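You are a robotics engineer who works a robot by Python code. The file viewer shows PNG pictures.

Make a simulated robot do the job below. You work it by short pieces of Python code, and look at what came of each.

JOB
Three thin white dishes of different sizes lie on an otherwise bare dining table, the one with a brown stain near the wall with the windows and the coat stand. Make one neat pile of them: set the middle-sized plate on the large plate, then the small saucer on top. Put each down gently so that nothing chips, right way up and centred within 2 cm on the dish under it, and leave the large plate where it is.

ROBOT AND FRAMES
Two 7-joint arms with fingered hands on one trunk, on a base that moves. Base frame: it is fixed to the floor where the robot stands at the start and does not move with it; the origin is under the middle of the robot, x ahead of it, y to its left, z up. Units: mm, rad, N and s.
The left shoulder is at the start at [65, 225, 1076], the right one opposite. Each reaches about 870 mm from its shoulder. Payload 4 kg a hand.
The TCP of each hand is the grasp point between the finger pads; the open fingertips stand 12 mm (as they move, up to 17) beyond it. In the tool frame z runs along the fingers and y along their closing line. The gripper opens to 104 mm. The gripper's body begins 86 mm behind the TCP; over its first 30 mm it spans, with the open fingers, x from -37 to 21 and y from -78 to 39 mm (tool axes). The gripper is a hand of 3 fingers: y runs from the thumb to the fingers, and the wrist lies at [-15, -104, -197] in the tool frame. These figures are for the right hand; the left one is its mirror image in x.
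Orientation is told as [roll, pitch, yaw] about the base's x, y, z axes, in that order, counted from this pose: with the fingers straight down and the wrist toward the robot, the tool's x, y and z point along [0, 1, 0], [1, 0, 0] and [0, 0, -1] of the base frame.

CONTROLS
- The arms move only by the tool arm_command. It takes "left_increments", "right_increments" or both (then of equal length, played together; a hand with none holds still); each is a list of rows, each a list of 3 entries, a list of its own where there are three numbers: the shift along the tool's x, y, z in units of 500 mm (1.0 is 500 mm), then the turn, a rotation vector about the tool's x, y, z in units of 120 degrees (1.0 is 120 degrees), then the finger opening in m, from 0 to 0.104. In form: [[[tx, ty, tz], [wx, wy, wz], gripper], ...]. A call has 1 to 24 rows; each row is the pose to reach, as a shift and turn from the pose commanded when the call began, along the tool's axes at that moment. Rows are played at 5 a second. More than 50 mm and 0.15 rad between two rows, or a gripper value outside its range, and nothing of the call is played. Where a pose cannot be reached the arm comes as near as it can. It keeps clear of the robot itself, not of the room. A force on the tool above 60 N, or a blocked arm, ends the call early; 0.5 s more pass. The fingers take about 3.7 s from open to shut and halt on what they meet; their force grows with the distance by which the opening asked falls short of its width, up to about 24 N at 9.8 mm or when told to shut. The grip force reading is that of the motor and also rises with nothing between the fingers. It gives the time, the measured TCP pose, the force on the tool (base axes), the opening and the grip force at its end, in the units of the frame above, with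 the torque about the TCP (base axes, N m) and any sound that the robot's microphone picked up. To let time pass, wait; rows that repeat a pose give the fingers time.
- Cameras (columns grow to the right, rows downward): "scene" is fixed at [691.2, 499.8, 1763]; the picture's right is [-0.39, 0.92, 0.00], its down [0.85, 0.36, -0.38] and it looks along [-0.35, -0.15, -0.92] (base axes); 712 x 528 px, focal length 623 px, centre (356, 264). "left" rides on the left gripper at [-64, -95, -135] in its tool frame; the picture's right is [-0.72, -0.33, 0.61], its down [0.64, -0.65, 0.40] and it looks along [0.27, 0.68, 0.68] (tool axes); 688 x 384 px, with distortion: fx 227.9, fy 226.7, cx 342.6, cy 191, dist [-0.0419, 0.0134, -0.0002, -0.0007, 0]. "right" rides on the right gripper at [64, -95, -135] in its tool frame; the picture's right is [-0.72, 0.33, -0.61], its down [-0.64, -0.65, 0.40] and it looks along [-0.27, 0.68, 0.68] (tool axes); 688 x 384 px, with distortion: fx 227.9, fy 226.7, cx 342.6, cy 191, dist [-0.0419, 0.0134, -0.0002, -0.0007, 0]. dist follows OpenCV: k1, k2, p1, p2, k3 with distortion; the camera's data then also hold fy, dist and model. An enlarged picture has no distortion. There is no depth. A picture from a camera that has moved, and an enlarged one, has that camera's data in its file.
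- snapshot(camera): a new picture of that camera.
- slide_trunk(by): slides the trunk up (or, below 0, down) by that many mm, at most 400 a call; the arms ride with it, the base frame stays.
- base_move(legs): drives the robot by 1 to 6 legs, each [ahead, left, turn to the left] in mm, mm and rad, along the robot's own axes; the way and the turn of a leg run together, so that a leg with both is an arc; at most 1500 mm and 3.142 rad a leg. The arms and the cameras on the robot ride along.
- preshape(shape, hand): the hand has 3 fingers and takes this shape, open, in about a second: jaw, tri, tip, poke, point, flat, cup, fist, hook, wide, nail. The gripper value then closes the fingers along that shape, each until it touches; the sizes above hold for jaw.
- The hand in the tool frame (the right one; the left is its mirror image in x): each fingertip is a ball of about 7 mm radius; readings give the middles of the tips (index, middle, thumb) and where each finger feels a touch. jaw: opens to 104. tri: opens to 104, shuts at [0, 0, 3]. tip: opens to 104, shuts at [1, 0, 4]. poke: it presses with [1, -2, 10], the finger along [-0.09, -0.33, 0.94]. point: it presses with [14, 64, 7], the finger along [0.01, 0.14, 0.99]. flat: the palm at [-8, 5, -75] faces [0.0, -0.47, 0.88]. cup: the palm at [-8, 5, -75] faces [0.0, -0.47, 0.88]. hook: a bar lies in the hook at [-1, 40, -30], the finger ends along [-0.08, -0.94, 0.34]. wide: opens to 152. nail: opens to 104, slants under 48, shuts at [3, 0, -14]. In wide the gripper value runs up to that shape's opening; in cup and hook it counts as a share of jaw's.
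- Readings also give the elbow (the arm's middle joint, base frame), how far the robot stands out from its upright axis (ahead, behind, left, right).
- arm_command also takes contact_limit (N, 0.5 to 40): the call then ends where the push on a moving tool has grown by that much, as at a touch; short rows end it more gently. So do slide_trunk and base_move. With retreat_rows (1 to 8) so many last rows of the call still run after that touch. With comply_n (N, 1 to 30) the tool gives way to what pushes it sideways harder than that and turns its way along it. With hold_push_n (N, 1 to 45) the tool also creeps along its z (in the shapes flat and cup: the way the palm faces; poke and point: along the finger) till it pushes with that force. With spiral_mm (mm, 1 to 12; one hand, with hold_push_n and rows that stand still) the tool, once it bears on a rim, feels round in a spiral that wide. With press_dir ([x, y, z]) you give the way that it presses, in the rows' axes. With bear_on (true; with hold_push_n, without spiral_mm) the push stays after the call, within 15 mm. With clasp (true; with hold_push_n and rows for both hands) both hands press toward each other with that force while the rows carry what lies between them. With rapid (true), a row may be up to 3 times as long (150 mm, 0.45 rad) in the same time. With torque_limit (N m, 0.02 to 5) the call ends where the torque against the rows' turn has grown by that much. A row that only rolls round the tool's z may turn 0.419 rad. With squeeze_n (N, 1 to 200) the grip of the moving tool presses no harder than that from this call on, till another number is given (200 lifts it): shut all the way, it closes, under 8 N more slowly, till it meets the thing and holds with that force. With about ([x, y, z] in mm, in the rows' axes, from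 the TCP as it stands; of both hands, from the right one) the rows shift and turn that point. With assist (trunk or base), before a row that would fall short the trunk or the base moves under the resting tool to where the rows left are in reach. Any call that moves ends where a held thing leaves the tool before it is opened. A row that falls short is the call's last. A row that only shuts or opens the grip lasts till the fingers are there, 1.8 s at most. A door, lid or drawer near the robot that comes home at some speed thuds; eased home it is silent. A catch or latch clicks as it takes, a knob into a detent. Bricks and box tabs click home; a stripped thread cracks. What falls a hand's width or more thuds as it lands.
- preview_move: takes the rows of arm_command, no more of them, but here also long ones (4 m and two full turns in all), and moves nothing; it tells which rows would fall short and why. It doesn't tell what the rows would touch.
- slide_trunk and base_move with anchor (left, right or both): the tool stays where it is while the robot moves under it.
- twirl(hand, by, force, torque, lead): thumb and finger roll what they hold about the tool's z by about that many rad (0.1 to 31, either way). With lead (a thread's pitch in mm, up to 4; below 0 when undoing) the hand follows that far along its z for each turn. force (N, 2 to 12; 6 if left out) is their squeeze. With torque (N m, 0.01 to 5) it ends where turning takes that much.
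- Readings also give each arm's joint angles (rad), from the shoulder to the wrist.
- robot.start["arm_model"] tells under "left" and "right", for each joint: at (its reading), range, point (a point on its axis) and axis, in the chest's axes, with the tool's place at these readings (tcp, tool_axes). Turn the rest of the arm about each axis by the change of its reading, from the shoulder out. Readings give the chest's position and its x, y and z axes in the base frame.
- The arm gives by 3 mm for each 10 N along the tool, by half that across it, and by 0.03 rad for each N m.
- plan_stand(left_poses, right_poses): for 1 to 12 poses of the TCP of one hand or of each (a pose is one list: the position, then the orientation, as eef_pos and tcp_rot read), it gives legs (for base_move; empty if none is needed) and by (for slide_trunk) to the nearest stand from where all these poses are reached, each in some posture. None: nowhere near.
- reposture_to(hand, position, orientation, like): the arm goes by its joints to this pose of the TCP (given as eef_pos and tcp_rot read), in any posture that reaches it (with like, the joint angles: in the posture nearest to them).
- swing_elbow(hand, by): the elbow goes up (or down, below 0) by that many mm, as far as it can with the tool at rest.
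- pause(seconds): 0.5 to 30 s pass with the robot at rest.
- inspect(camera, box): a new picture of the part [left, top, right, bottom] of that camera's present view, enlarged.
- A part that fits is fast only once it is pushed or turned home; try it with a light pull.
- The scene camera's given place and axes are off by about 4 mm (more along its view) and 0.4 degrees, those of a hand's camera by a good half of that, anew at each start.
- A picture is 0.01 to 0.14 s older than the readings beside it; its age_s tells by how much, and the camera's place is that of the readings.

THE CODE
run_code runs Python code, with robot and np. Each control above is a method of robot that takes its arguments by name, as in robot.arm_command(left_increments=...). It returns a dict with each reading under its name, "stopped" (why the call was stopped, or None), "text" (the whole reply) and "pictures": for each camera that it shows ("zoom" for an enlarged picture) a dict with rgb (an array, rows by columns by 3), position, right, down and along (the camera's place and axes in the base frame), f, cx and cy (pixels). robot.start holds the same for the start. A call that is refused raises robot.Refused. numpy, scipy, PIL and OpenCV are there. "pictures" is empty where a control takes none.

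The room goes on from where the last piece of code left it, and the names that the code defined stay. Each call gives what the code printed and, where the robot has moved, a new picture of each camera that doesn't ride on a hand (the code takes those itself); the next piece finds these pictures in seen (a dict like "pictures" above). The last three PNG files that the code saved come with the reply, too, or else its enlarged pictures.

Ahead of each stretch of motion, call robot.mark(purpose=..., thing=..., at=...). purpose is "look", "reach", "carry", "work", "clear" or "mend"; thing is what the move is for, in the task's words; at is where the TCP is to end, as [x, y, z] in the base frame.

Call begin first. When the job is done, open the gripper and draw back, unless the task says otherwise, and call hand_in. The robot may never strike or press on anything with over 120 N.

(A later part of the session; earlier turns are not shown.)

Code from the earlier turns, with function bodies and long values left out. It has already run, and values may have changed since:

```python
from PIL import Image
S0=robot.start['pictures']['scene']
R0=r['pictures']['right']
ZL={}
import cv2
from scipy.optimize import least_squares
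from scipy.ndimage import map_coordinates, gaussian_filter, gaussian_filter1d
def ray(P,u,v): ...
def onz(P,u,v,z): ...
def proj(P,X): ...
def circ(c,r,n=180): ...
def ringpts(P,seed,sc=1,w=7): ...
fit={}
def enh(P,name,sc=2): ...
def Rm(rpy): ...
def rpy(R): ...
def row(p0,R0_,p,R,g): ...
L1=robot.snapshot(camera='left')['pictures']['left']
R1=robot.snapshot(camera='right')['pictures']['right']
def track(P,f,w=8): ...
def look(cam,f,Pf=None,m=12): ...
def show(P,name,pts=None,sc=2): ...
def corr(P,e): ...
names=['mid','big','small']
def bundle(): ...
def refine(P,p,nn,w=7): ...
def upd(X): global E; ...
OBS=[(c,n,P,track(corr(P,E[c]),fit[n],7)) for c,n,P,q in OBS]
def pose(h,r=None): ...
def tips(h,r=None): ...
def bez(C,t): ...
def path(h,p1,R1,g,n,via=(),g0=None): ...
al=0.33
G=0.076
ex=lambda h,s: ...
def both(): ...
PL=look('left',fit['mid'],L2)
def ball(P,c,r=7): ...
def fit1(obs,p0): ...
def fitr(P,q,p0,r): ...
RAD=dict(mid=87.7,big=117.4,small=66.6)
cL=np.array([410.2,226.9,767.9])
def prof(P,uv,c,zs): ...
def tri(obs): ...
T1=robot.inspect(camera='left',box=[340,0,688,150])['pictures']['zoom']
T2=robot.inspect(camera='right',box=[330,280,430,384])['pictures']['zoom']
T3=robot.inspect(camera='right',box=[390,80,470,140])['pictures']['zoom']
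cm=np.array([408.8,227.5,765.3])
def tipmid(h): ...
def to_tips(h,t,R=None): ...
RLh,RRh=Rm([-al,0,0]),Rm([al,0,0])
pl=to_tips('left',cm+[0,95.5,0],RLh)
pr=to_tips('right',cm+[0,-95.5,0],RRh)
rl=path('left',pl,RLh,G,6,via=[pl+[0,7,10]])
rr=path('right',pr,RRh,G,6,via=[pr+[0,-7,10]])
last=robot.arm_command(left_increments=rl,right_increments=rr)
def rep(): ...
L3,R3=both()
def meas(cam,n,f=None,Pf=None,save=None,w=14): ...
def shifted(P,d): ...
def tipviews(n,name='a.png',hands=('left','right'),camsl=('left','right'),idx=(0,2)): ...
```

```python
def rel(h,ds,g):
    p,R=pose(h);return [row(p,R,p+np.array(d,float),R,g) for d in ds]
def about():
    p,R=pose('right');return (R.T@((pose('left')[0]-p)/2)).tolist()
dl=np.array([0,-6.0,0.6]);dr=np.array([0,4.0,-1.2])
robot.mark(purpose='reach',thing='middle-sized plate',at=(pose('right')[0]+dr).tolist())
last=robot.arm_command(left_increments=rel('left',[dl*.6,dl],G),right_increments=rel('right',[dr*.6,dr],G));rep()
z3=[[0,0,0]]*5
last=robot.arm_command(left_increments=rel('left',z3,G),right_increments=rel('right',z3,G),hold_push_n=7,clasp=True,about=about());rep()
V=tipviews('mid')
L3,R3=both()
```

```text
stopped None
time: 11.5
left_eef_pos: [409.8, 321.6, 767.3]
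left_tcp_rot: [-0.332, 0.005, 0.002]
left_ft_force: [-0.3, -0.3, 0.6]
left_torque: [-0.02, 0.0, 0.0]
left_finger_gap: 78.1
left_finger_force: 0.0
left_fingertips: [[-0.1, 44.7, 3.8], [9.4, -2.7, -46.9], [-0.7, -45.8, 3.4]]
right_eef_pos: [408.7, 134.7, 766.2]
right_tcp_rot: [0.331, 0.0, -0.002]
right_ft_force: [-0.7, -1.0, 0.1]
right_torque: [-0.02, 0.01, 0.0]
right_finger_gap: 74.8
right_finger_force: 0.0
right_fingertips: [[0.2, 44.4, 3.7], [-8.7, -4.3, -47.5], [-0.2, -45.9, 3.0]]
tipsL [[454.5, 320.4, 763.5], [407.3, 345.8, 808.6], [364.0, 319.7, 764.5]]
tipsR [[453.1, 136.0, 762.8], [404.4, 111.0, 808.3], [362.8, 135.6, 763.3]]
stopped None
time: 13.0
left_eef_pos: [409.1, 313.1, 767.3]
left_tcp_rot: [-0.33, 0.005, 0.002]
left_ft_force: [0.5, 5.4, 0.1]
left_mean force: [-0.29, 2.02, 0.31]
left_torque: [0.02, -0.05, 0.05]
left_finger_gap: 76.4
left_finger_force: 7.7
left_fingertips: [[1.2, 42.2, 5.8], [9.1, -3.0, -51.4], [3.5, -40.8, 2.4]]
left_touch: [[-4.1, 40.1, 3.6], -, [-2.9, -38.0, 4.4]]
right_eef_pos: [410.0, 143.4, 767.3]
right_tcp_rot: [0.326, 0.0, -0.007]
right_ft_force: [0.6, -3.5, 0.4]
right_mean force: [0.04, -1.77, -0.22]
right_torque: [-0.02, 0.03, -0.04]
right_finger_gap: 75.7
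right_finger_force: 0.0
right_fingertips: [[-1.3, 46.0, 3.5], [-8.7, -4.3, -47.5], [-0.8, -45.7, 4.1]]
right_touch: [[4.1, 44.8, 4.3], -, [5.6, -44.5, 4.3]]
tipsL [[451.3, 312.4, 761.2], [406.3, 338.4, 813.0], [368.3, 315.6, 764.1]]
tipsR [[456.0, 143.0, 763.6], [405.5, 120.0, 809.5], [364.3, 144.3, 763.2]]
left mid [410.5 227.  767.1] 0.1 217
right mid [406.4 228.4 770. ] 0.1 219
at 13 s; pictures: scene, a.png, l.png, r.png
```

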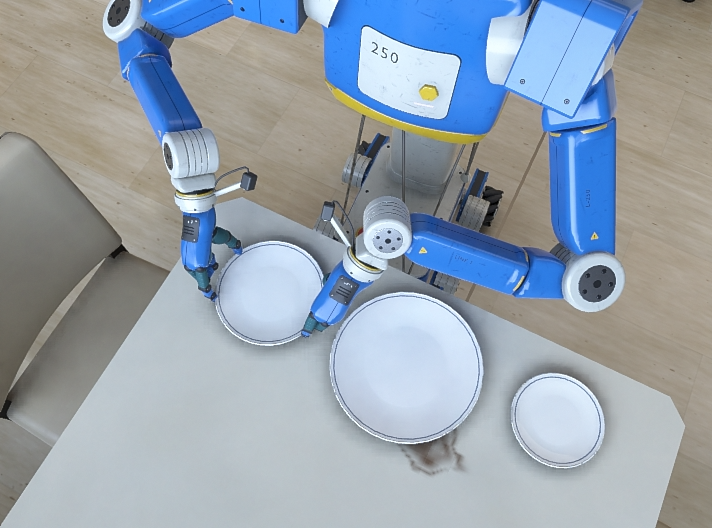

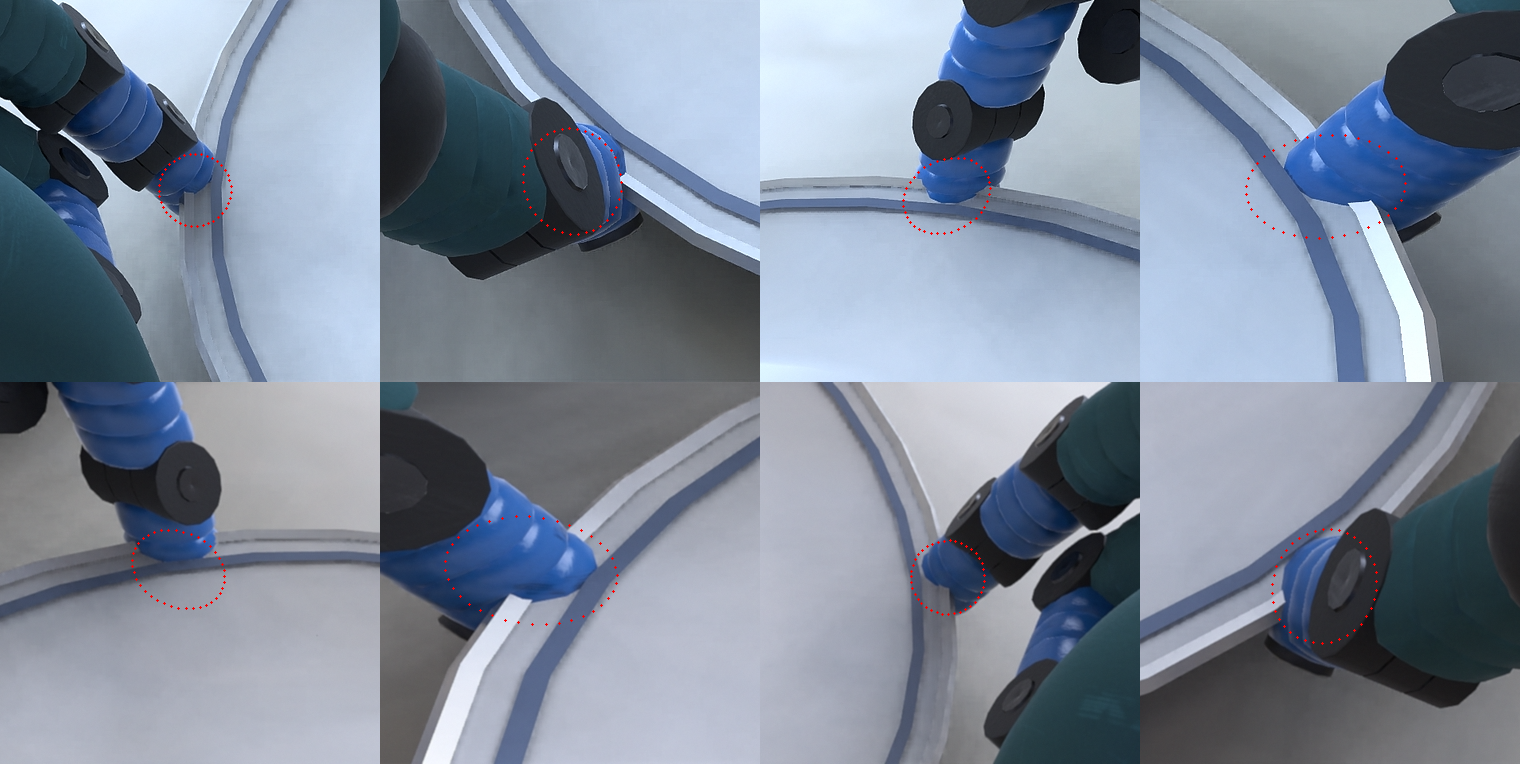

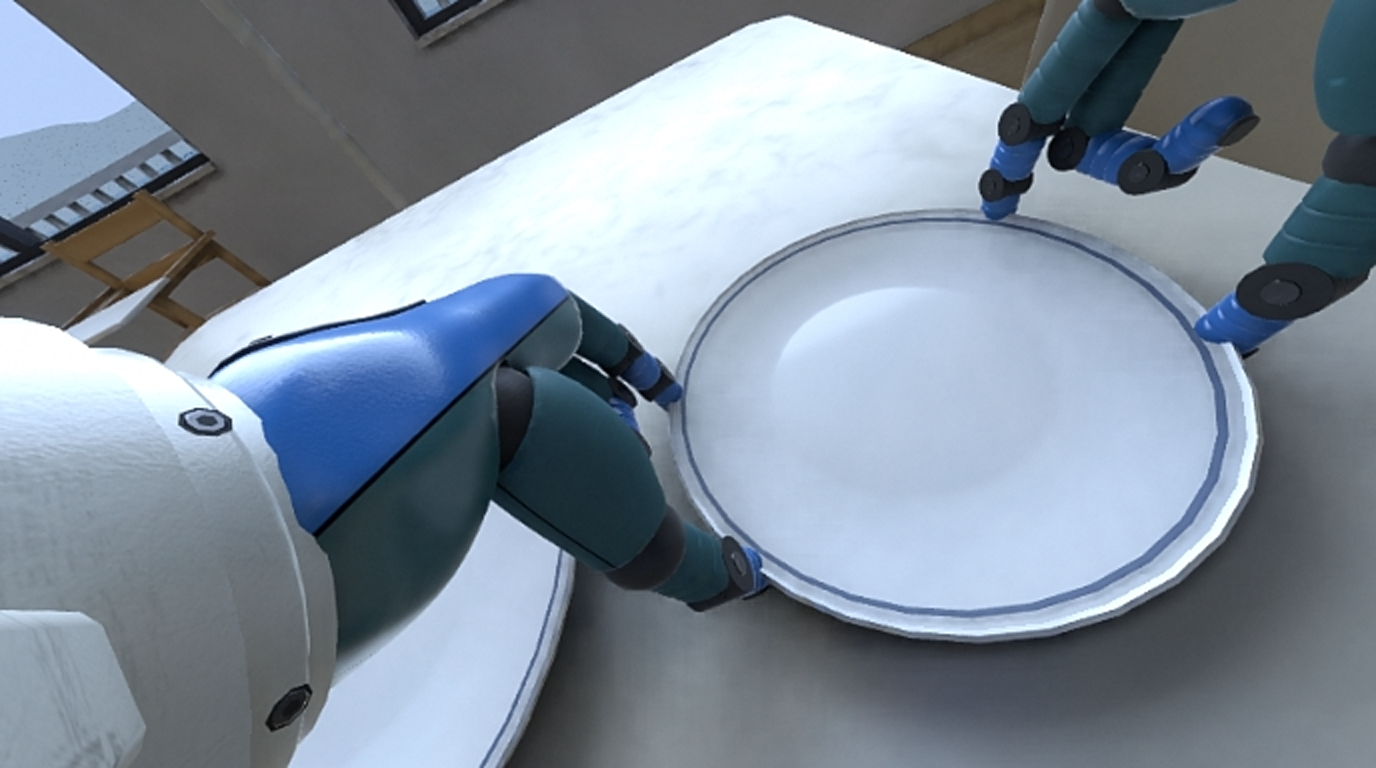

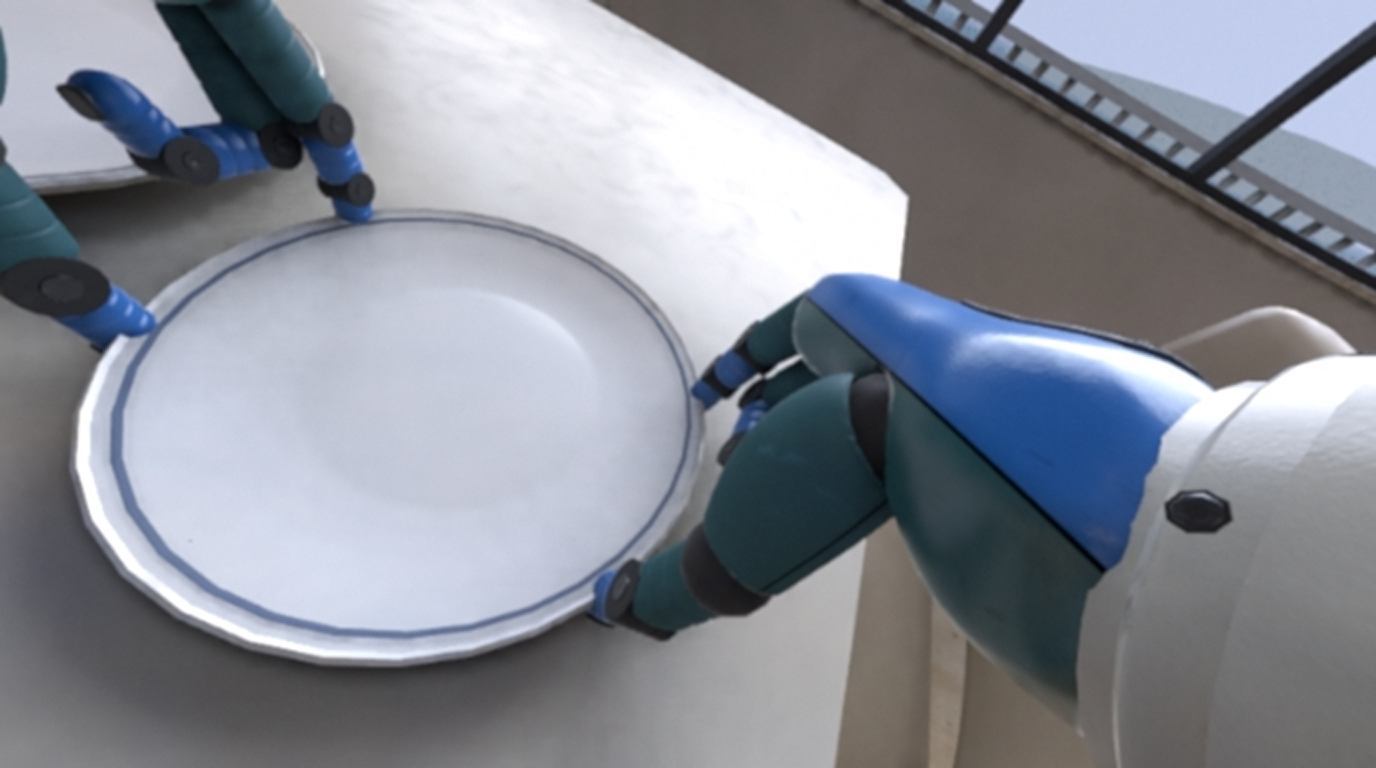

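```python
robot.mark(purpose='carry',thing='middle-sized plate',at=[439,401,777])
def carry(ds,F=8,**k):
    global last
    last=robot.arm_command(left_increments=rel('left',ds,G),right_increments=rel('right',ds,G),hold_push_n=F,clasp=True,about=about(),**k);rep()
carry([[0,0,z] for z in (0,1,3,6,9,11)])
def meas5(cam,n,f,w=14):
    x,P,q=meas(cam,n,f,w=w)
    def res(p):
        nn=np.array([p[3],p[4],1.]);nn/=np.linalg.norm(nn)
        d=ray(P,q[:,0],q[:,1]);t=((p[:3]-P['position'])@nn)/(d@nn)
        return np.linalg.norm(P['position']+t[:,None]*d-p[:3],axis=1)-RAD[n]
    g=least_squares(res,[*x,0,0],loss='soft_l1',f_scale=.3,x_scale=[1,1,1,.01,.01])
    print('   5dof',g.x[:3].round(1),g.x[3:].round(4),np.abs(g.fun).mean().round(2));return g.x
for cam in('left','right'): meas5(cam,'mid',[408.5,227.5,778,87.7])
L3,R3=both()
```

```text
stopped None
time: 14.7
left_eef_pos: [410.1, 310.9, 777.8]
left_tcp_rot: [-0.324, 0.006, 0.004]
left_ft_force: [-0.8, 7.1, -1.9]
left_torque: [-0.01, -0.03, -0.01]
left_finger_gap: 74.2
left_finger_force: 0.3
left_fingertips: [[0.6, 44.4, 4.0], [9.7, -3.1, -49.5], [3.7, -44.7, 3.4]]
left_touch: [[-3.6, 41.7, 1.9], -, [-1.4, -42.8, 2.7]]
right_eef_pos: [410.2, 144.9, 776.9]
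right_tcp_rot: [0.325, 0.001, -0.007]
right_ft_force: [-0.5, -7.2, -2.4]
right_torque: [-0.04, 0.01, -0.05]
right_finger_gap: 73.4
right_finger_force: 1.3
right_fingertips: [[-0.7, 41.8, 4.0], [-8.6, -4.0, -54.2], [-3.5, -43.7, 2.5]]
right_touch: [[4.2, 38.8, 4.1], -, [2.3, -40.1, 5.4]]
tipsL [[454.5, 310.4, 773.6], [407.2, 335.8, 821.7], [365.4, 313.1, 773.7]]
tipsR [[452.0, 145.2, 772.8], [406.1, 119.5, 825.5], [366.5, 142.7, 773.5]]
left mid [411.3 228.1 776.9] 0.4 183
   5dof [410.  227.4 776.9] [-0.0166 -0.0143] 0.11
right mid [405.2 229.2 781.2] 0.43 177
   5dof [405.7 228.9 779.5] [-0.0169 -0.0157] 0.13
at 15 s; pictures: scene, l.png, r.png
```

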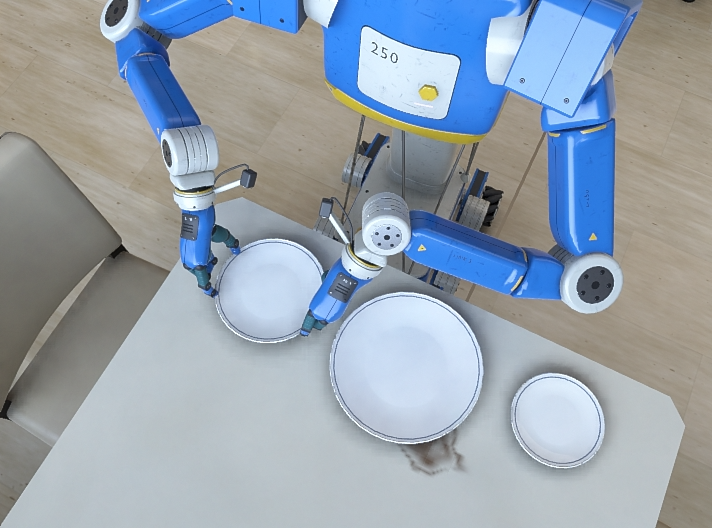

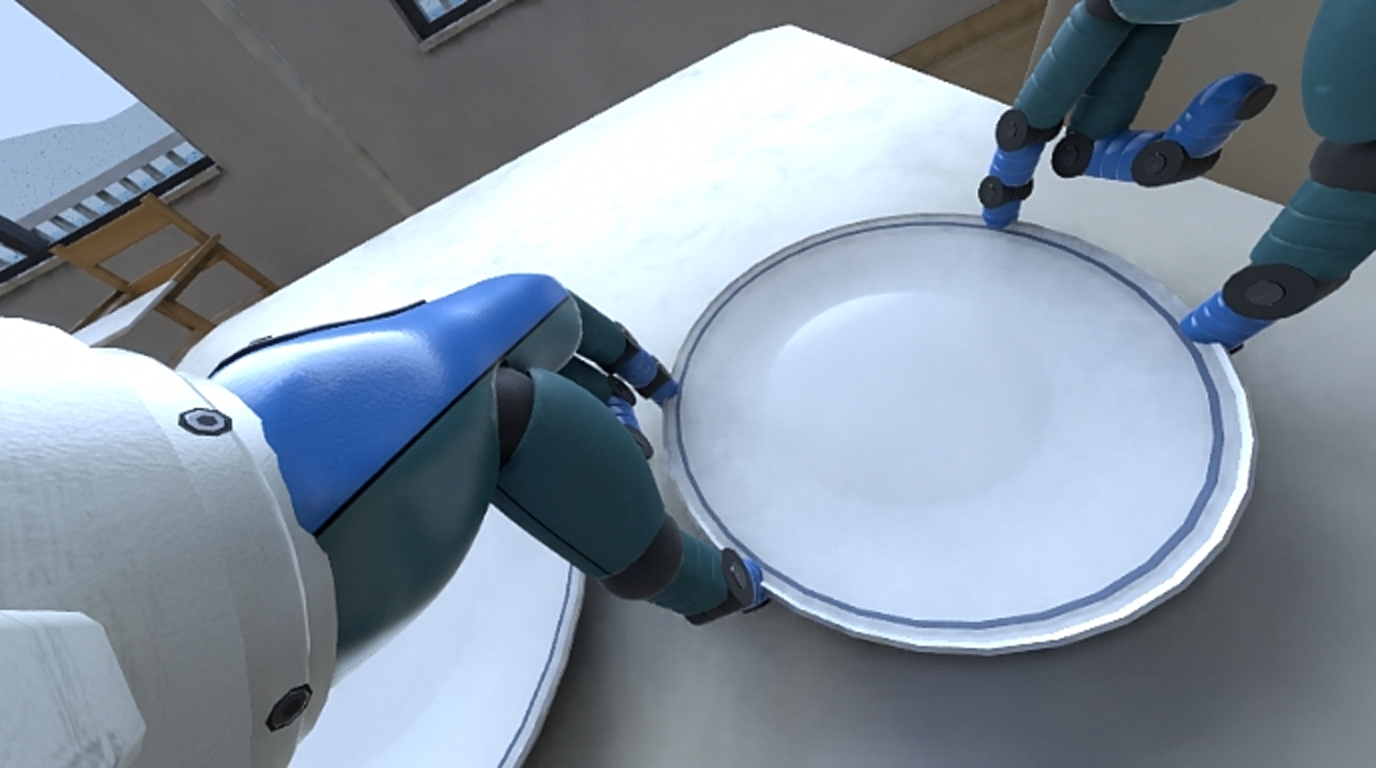

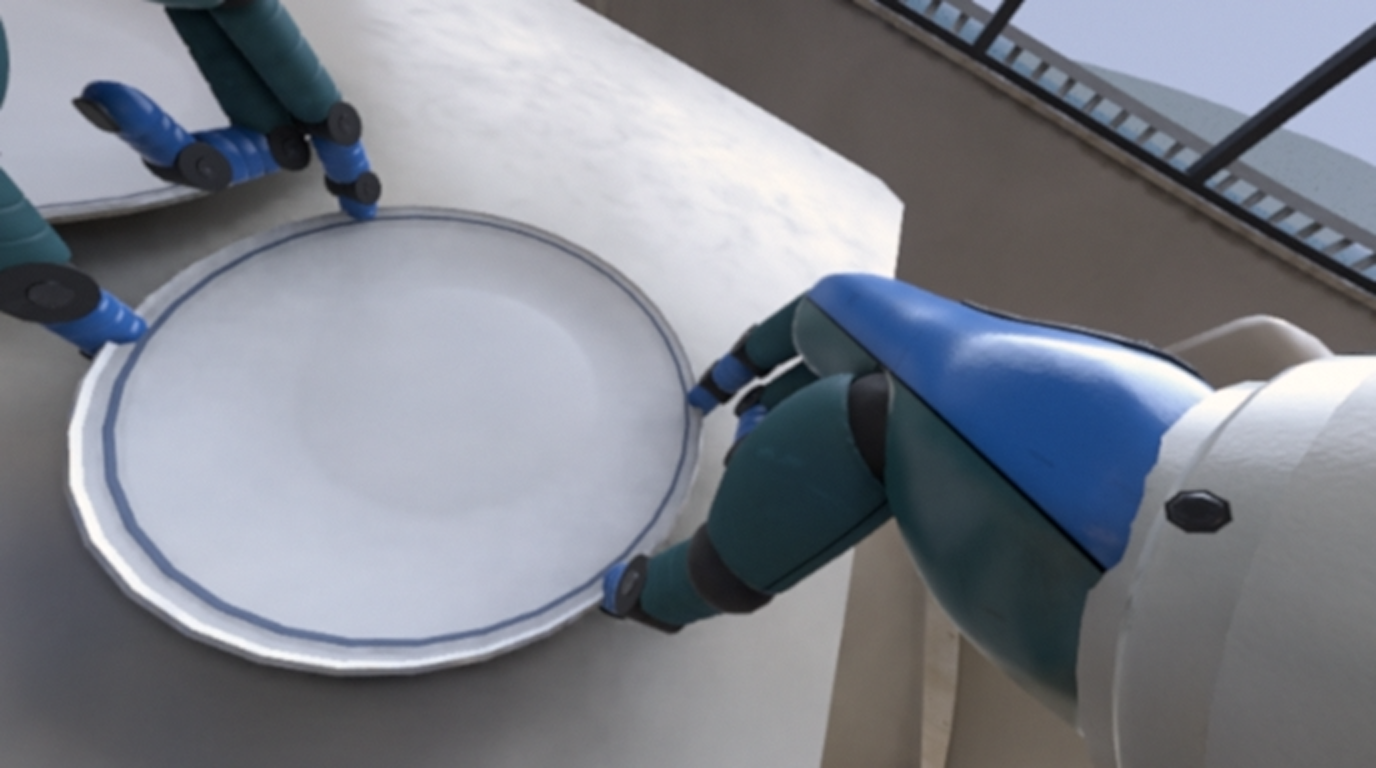

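```python
from scipy.interpolate import PchipInterpolator
def smooth(W,n):
    W=np.array(W,float);L=np.r_[0,np.cumsum(np.linalg.norm(np.diff(W,axis=0),axis=1))]
    f=PchipInterpolator(L,W);s=(1-np.cos(np.pi*np.arange(1,n+1)/n))/2
    return f(s*L[-1])
D=np.array([29.9,257.6])
ds=smooth([[0,0,0],[*(D*.015),14],[*(D*.10),25],[*(D*.5),26],[*(D*.9),24],[*(D*.985),19],[*D,13]],24)
print(ds.round(1))
robot.mark(purpose='carry',thing='middle-sized plate',at=[440,402,777])
carry(ds,F=10)
for cam in('left','right'):
    meas5(cam,'mid',[437.8,485.7,791,87.7]);meas5(cam,'big',fit['big'])
L3,R3=both()
```

```text
[[0.000e+00 1.000e-01 1.400e+00]
 [1.000e-01 6.000e-01 5.300e+00]
 [3.000e-01 2.300e+00 1.100e+01]
 [7.000e-01 6.000e+00 1.650e+01]
 [1.700e+00 1.490e+01 2.220e+01]
 [3.100e+00 2.700e+01 2.500e+01]
 [4.600e+00 3.980e+01 2.530e+01]
 [6.300e+00 5.450e+01 2.560e+01]
 [8.200e+00 7.070e+01 2.580e+01]
 [1.020e+01 8.800e+01 2.590e+01]
 [1.230e+01 1.060e+02 2.600e+01]
 [1.440e+01 1.241e+02 2.600e+01]
 [1.650e+01 1.421e+02 2.600e+01]
 [1.850e+01 1.598e+02 2.590e+01]
 [2.050e+01 1.768e+02 2.560e+01]
 [2.240e+01 1.930e+02 2.530e+01]
 [2.410e+01 2.079e+02 2.490e+01]
 [2.570e+01 2.213e+02 2.440e+01]
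 [2.700e+01 2.330e+02 2.390e+01]
 [2.830e+01 2.436e+02 2.250e+01]
 [2.920e+01 2.512e+02 2.020e+01]
 [2.960e+01 2.552e+02 1.750e+01]
 [2.980e+01 2.571e+02 1.420e+01]
 [2.990e+01 2.576e+02 1.300e+01]]
stopped stopped in row 11 (left hand): the held thing left the tool; the commanded pose is now the measured one
time: 17.4
left_eef_pos: [419.1, 393.6, 804.7]
left_tcp_rot: [-0.331, 0.005, 0.002]
left_ft_force: [0.3, -0.3, -0.1]
left_torque: [0.04, -0.01, -0.02]
left_finger_gap: 76.0
left_finger_force: 0.1
left_fingertips: [[0.1, 44.8, 4.0], [9.1, -3.0, -47.5], [0.2, -45.9, 3.3]]
right_eef_pos: [418.5, 221.4, 805.4]
right_tcp_rot: [0.329, -0.002, -0.005]
right_ft_force: [0.1, -0.5, -0.1]
right_torque: [-0.01, 0.0, 0.03]
right_finger_gap: 73.6
right_finger_force: 0.0
right_fingertips: [[0.2, 44.9, 3.9], [-9.1, -4.1, -47.6], [-0.1, -46.3, 2.5]]
stopped in row 11 (left hand): the held thing left the tool; the commanded pose is now the measured one
tipsL [[463.9, 392.5, 800.7], [416.3, 417.6, 846.7], [373.2, 392.6, 801.7]]
tipsR [[463.4, 222.6, 801.9], [414.2, 197.4, 847.5], [372.2, 222.3, 802.9]]
Traceback (most recent call last):
  File "code19", line 7, in meas5
    x,P,q=meas(cam,n,f,w=w)
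          ~~~~^^^^^^^^^^^^^
  File "code16", line 24, in meas
    q=track(P,f,ww);x,e=fitr(P,q,f,f[3]);f[:3]=x
                        ~~~~^^^^^^^^^^^^
  File "code13", line 17, in fitr
    f=least_squares(res,p0[:3],loss='soft_l1',f_scale=.3);return f.x,np.abs(f.fun).mean()
  File "code13", line 16, in res
    X=onz(P,q[:,0],q[:,1],p[2]);return np.hypot(X[:,0]-p[0],X[:,1]-p[1])-r
            ~^^^^^
IndexError: too many indices for array: array is 1-dimensional, but 2 were indexed
at 17 s; pictures: scene, 098_zoom.png
```

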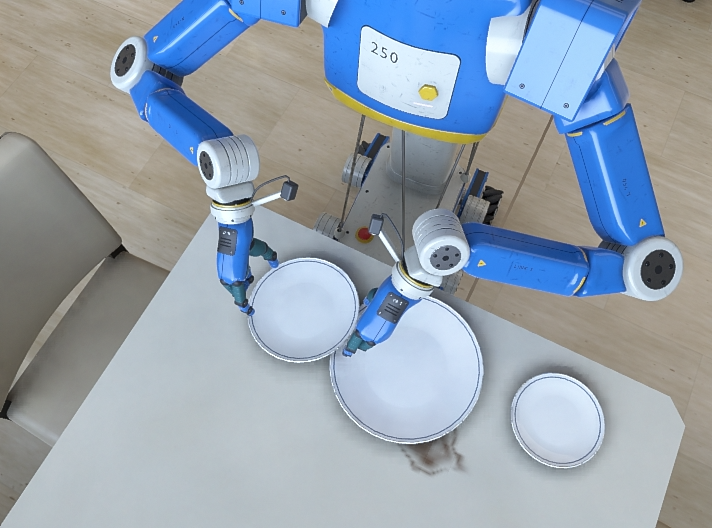

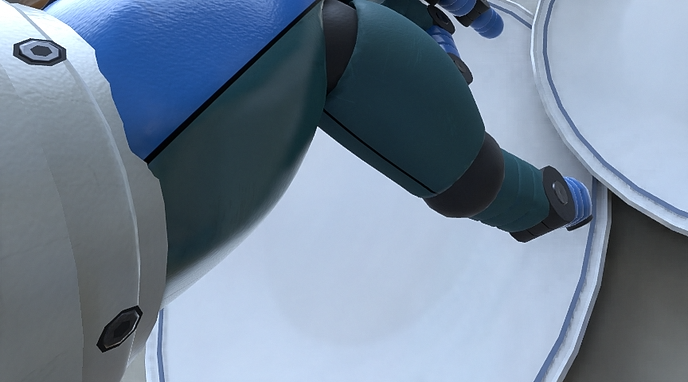

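```python
print(last['text'])
L4,R4=both()
S=robot.inspect(camera='scene',box=[225,240,495,455])['pictures']['zoom'];show(S,'a.png')
meas5('scene','big',[441.7,483.4,768.3,117.4])
print(onz(S0,303,309,768))
```

```text
time: 17.4
left_eef_pos: [419.1, 393.6, 804.7]
left_tcp_rot: [-0.331, 0.005, 0.002]
left_ft_force: [0.3, -0.3, -0.1]
left_torque: [0.04, -0.01, -0.02]
left_finger_gap: 76.0
left_finger_force: 0.1
left_shape: tip
left_fingertips: [[0.1, 44.8, 4.0], [9.1, -3.0, -47.5], [0.2, -45.9, 3.3]]
left_joint angles: [0.543, 0.833, -0.721, 2.309, 0.546, -1.4, 1.321]
left_elbow: [192.3, 757.8, 897.1]
right_eef_pos: [418.5, 221.4, 805.4]
right_tcp_rot: [0.329, -0.002, -0.005]
right_ft_force: [0.1, -0.5, -0.1]
right_torque: [-0.01, 0.0, 0.03]
right_finger_gap: 73.6
right_finger_force: 0.0
right_shape: tip
right_fingertips: [[0.2, 44.9, 3.9], [-9.1, -4.1, -47.6], [-0.1, -46.3, 2.5]]
right_joint angles: [0.419, 0.84, -0.576, 2.325, 0.581, -1.388, 1.185]
right_elbow: [155.4, -116.9, 882.5]
left joints allow a turn about the tool's z of: [4.189, -1.571]
right joints allow a turn about the tool's z of: [1.745, -4.189]
trunk travel left (down, up): [-491.0, 449.0]
robot x, y, heading: [-58.7, 324.6, -0.007]
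stands out: [535.0, 317.0, 508.0, 520.0]
chest position: [-56.6, 324.5, 1075.0]
chest axes: [[1.0, -0.0061, -0.002], [0.0061, 1.0, 0.001], [0.002, -0.001, 1.0]]
stopped in row 11 (left hand): the held thing left the tool; the commanded pose is now the measured one
scene big [441.6 483.5 767.8] 0.18 185
   5dof [441.6 483.6 768.3] [-0.0026  0.0016] 0.18
[420.88306114 290.00707319 768.        ]
at 17 s; pictures: l.png, r.png, a.png
```

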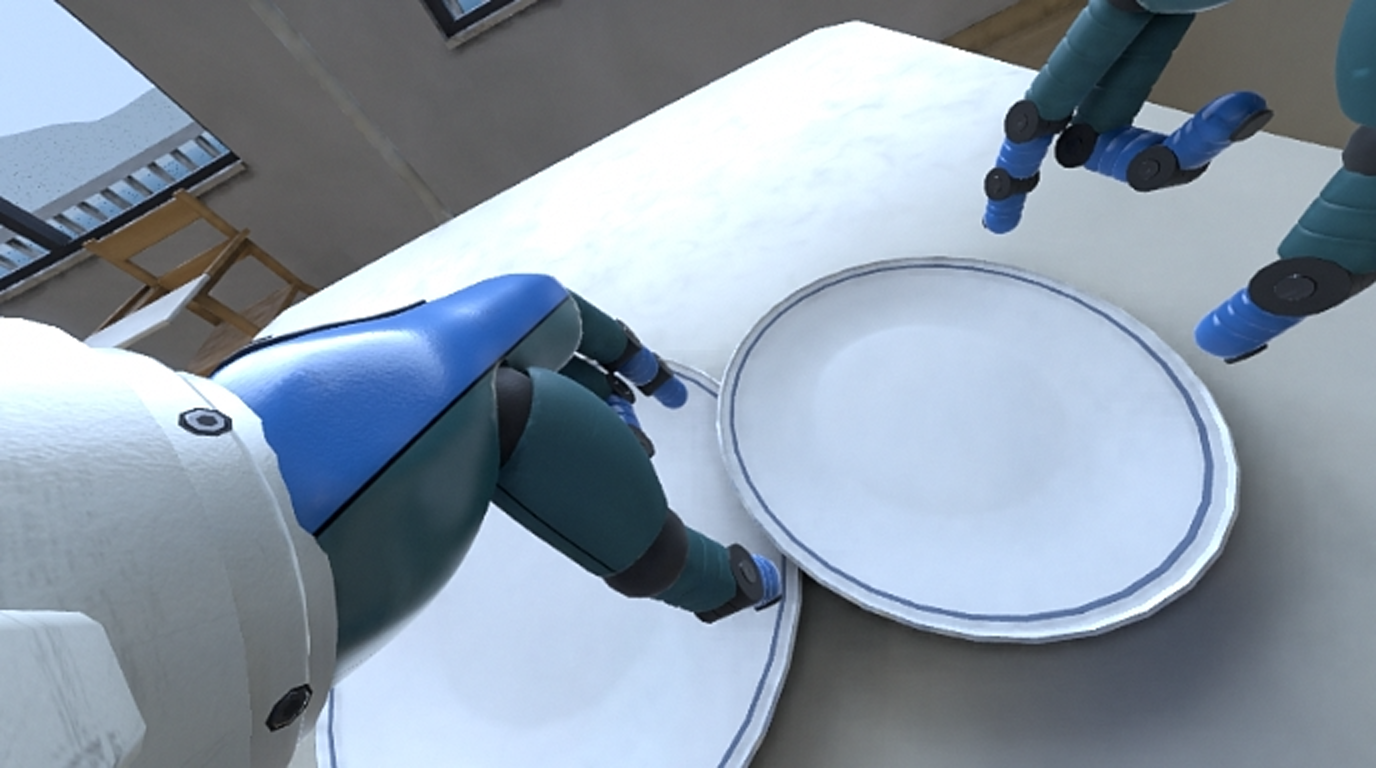

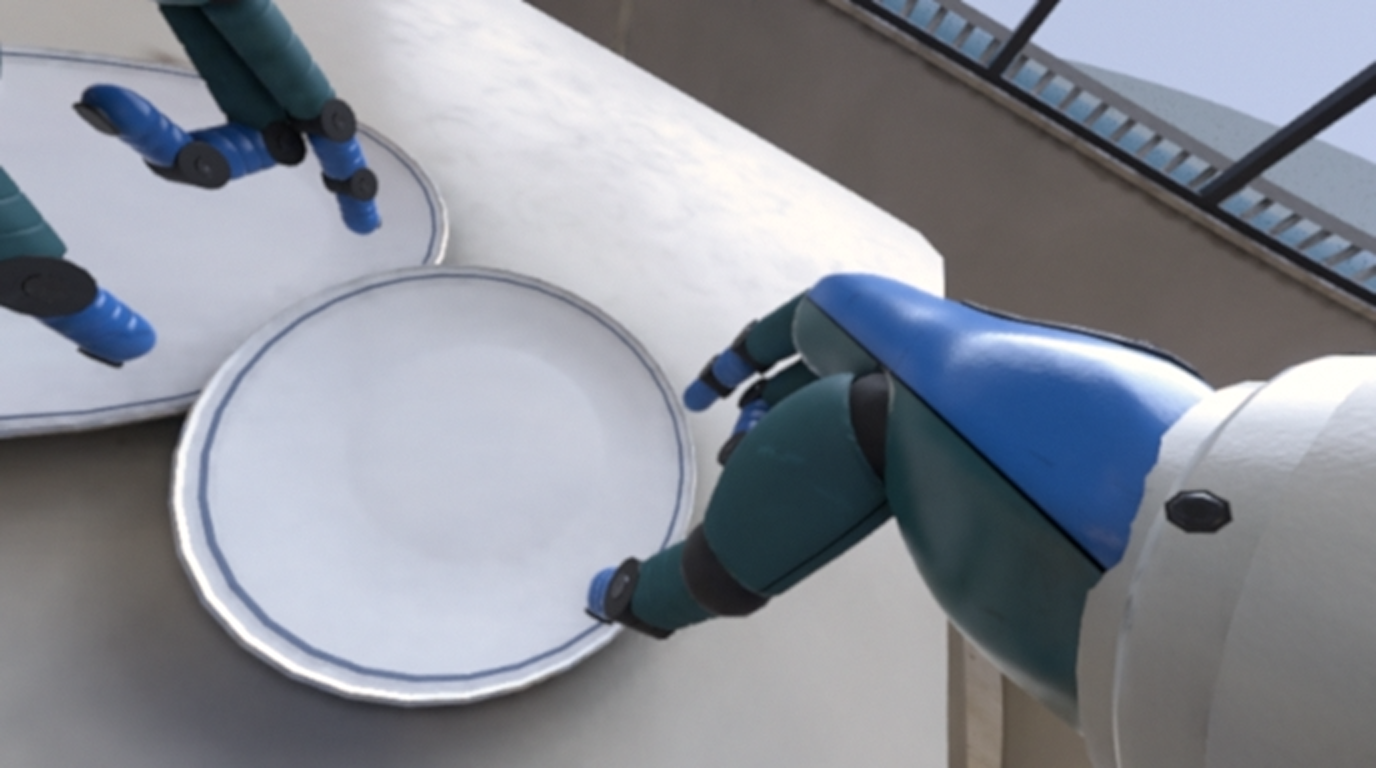

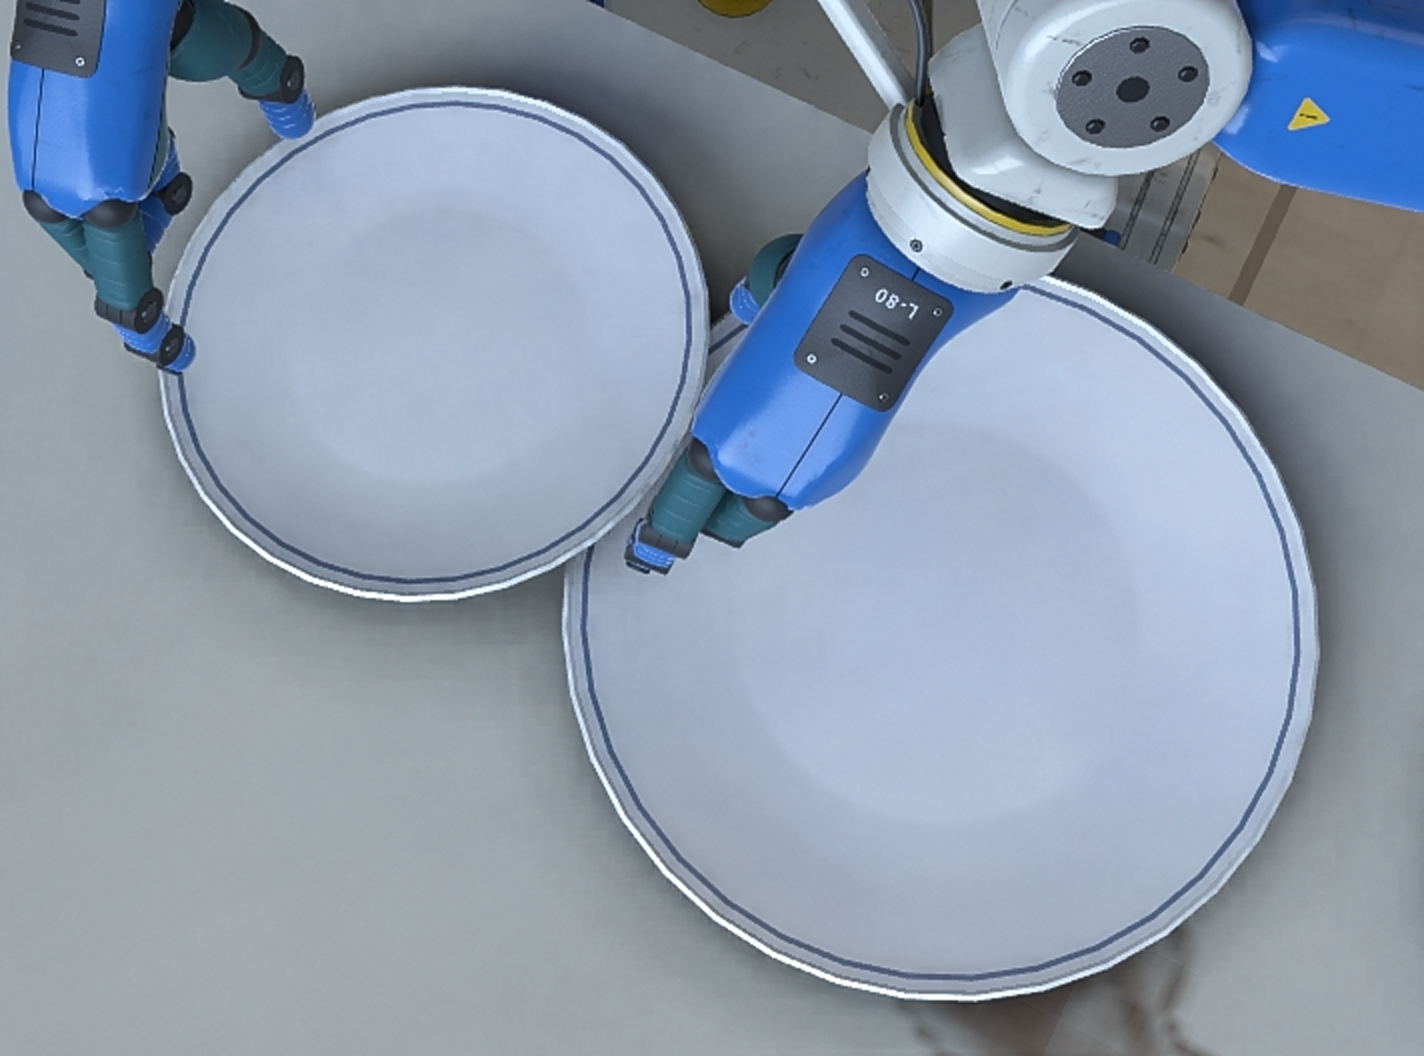

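```python
def circ5(p,r,n=240):
    nn=np.array([p[3],p[4],1.]);nn/=np.linalg.norm(nn);u=np.cross([0,1,0],nn);u/=np.linalg.norm(u);v=np.cross(nn,u)
    a=np.linspace(0,2*np.pi,n,endpoint=False)[:,None]
    return np.array(p[:3])+r*(np.cos(a)*u+np.sin(a)*v)
def m5(cam,n,p,ws=(22,10,6),save=None,quiet=False):
    p=np.array(p,float);P=look(cam,[*p[:3],RAD[n]],m=18)
    for w in ws:
        Xc=circ5(p,RAD[n]);ok=((Xc-P['position'])@P['along'])>20
        uv=proj(P,Xc);t=np.roll(uv,-1,0)-np.roll(uv,1,0);nn=np.stack([t[:,1],-t[:,0]],-1);nn/=np.linalg.norm(nn,axis=1,keepdims=True)
        q=refine(P,uv[ok],nn[ok],w)
        if len(q)<15: print(cam,n,'not found');return None
        d=ray(P,q[:,0],q[:,1])
        def res(p):
            nn=np.array([p[3],p[4],1.]);nn/=np.linalg.norm(nn);t=((p[:3]-P['position'])@nn)/(d@nn)
            return np.linalg.norm(P['position']+t[:,None]*d-p[:3],axis=1)-RAD[n]
        g=least_squares(res,p,loss='cauchy',f_scale=2 if w>12 else .4,x_scale=[1,1,1,.01,.01]);p=g.x
    if save: show(P,save,proj(P,circ5(p,RAD[n])))
    if not quiet: print(cam,n,p[:3].round(1),p[3:].round(4),np.median(np.abs(g.fun)).round(2),len(q))
    return p
ps=m5('scene','mid',[421,290,768,0,-.07])
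pL=m5('left','mid',[417.5,291,771.5,0,-.07]);pR=m5('right','mid',[413.5,291,773,0,-.07])
bL=m5('left','big',[439,485.5,772.6,0,0],ws=(10,6));bR=m5('right','big',[435,486,773.5,0,0],ws=(10,6))
# knuckles of the right hand (inner face centres), scene + left camera
p,R=pose('right')
Ssh=shifted(S,pL[:3]-ps[:3])
for nm,a,b in (('idx PIP',(147,311),(1019,121)),('idx DIP',(171,347),(996,184)),('mid DIP',(177,192),(1150,168)),('thumb IP',(291,77),(1294,287))):
    x,e=tri([(Ssh,a[0]/2-.25,a[1]/2-.25),(L4,b[0]/2-.25,b[1]/2-.25)]);print(nm,(R.T@(x-p)).round(1),e)
print('table leg foot',onz(L1,np.array([965,945,925])/2,np.array([605,624,582])/2,0).round())
show(robot.inspect(camera='right',box=[60,110,260,260])['pictures']['zoom'],'a.png')
show(robot.inspect(camera='left',box=[330,160,460,320])['pictures']['zoom'],'b.png')
```

```text
scene mid [419.2 289.5 768.8] [-0.03   -0.1013] 0.06 232
left mid [418.  291.4 772.1] [-0.0293 -0.1046] 0.08 240
right mid [413.1 292.7 775.2] [-0.0305 -0.1038] 0.08 201
left big [440.5 485.3 770.6] [-0.0049  0.0014] 0.09 44
right big [434.4 486.  774.1] [-0.0004  0.0039] 0.09 69
idx PIP [ 11.1  47.7 -36.8] [0.3, 0.3]
idx DIP [  7.3  49.3 -11.1] [0.0, 0.0]
mid DIP [ -4.5   4.7 -30.9] [0.4, 0.4]
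thumb IP [  6.1 -49.3 -18.5] [0.7, 0.7]
table leg foot [[368. 851.   0.]
 [357. 905.   0.]
 [438. 888.   0.]]
at 17 s; pictures: a.png, b.png
```

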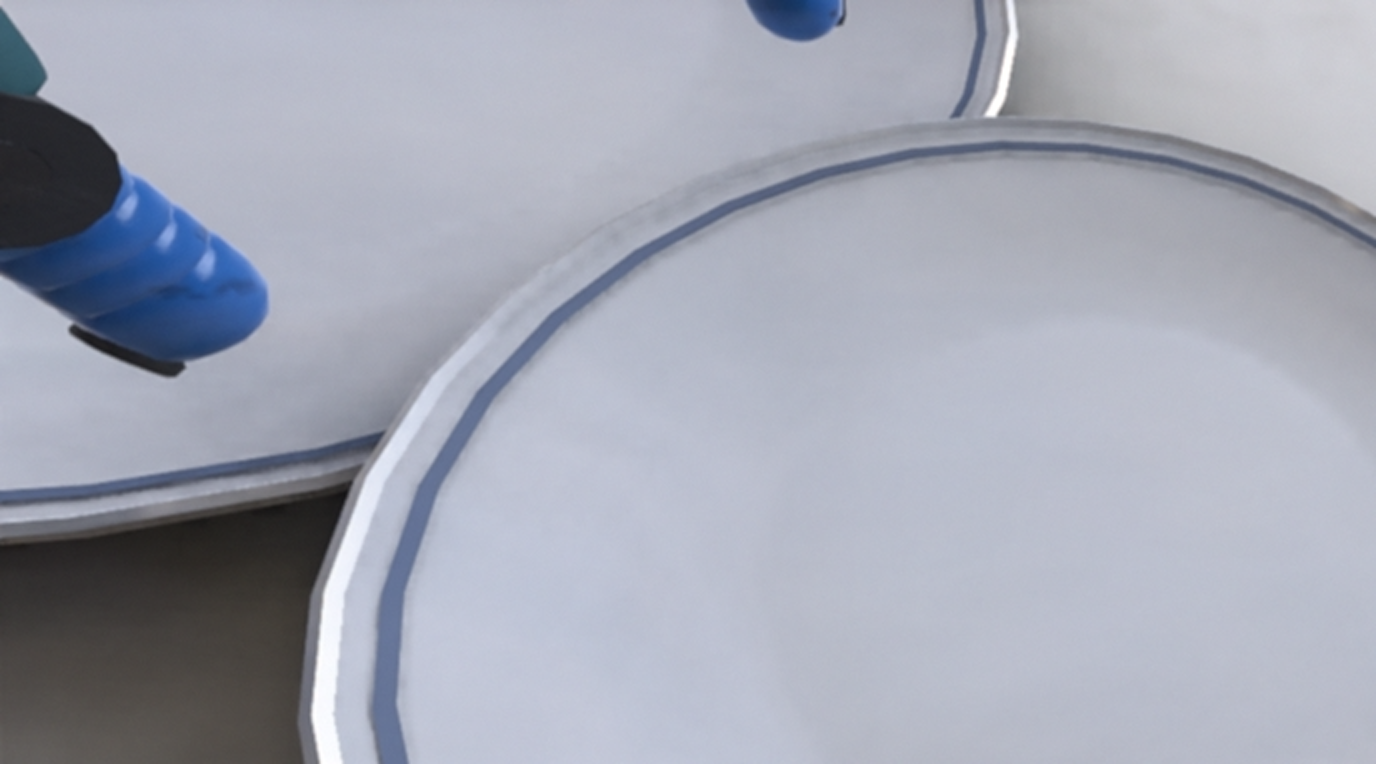

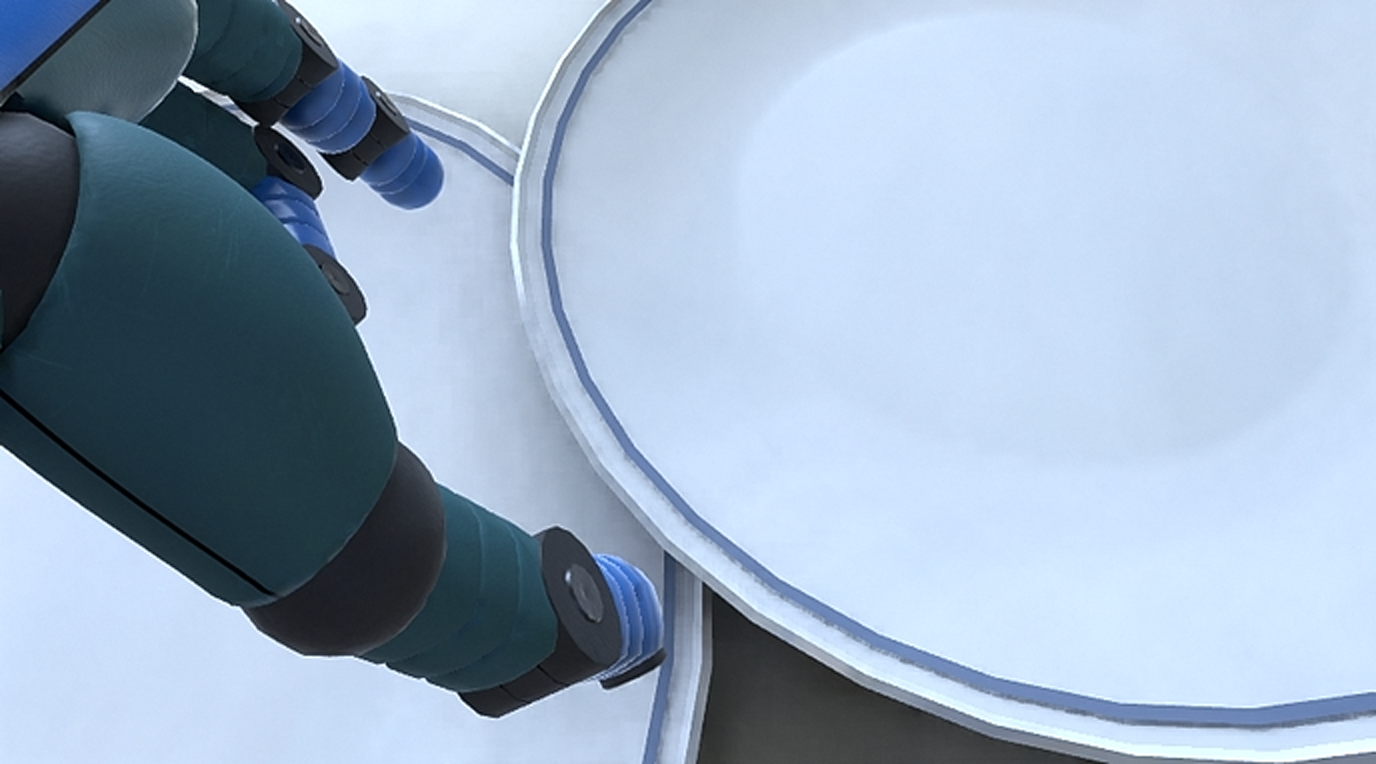

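```python
G=0.104
C=np.array([416.1,292.1,0])
psL,psR=np.radians(7),np.radians(12)
uL=np.array([np.sin(psL),np.cos(psL),0]);uR=np.array([np.sin(psR),np.cos(psR),0]);ez=np.array([0,0,1.])
RLh=Rm([-0.87,0,-psL]);RRh=Rm([0.6,0,-psR])
tm=dict(left=np.array([-0.3,-0.6,2.5]),right=np.array([0.4,-0.6,2.8]))
pl=C+85*uL+782*ez-RLh@tm['left'];pr=C-88*uR+763*ez-RRh@tm['right']
rl=path('left',pl,RLh,G,11,via=[pl+[0,14,22]]);rr=path('right',pr,RRh,G,11,via=[pr-15*uR+48*ez,pr-12*uR+25*ez])
pv=robot.preview_move(left_increments=rl,right_increments=rr);print(pv['text'])
if 'every row is in reach' in pv['text']:
    robot.mark(purpose='mend',thing='middle-sized plate',at=pr.tolist())
    last=robot.arm_command(left_increments=rl,right_increments=rr);rep()
    for k in('left_joint angles','right_joint angles','left_elbow','right_elbow','chest position'):print(k,last[k])
    pL=m5('left','mid',pL);pR=m5('right','mid',pR)
    L4,R4=both()
```

```text
every row is in reach
left fingertips at the last pose, as now bent (base frame): [[471.0, 369.0, 780.0], [429.0, 420.0, 806.0], [381.0, 381.0, 780.0]]
right fingertips at the last pose, as now bent (base frame): [[442.0, 197.0, 761.0], [387.0, 171.0, 798.0], [353.0, 215.0, 762.0]]
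stopped None
time: 20.6
left_eef_pos: [425.5, 378.0, 782.5]
left_tcp_rot: [-0.868, 0.001, -0.121]
left_ft_force: [-0.5, -0.9, 1.0]
left_torque: [-0.04, -0.04, 0.02]
left_finger_gap: 92.2
left_finger_force: 0.1
left_fingertips: [[0.1, 57.8, 1.9], [9.1, -3.0, -47.5], [-0.8, -58.8, 1.7]]
right_eef_pos: [398.7, 203.6, 764.4]
right_tcp_rot: [0.601, 0.004, -0.208]
right_ft_force: [-0.5, -0.5, 0.0]
right_torque: [0.0, 0.02, 0.02]
right_finger_gap: 103.9
right_finger_force: 0.1
right_fingertips: [[0.0, 59.0, 2.2], [-9.1, -4.1, -47.6], [-0.1, -60.2, 2.2]]
tipsL [[482.7, 369.6, 781.1], [427.6, 420.2, 806.3], [366.9, 383.3, 782.1]]
tipsR [[456.7, 192.6, 762.3], [387.7, 170.7, 798.5], [340.0, 217.2, 762.8]]
left_joint angles [0.279, 0.89, -0.604, 2.114, 0.927, -0.67, 1.058]
right_joint angles [0.054, 0.815, -0.463, 2.353, 0.408, -1.087, 1.332]
left_elbow [121.2, 783.9, 879.0]
right_elbow [52.6, -124.8, 847.5]
chest position [-57.9, 326.4, 1075.5]
left mid [417.6 289.7 773.4] [-0.0308 -0.1018] 0.02 240
right mid [412.9 292.7 775.7] [-0.0324 -0.1057] 0.08 224
at 21 s; pictures: scene, l.png, r.png
```

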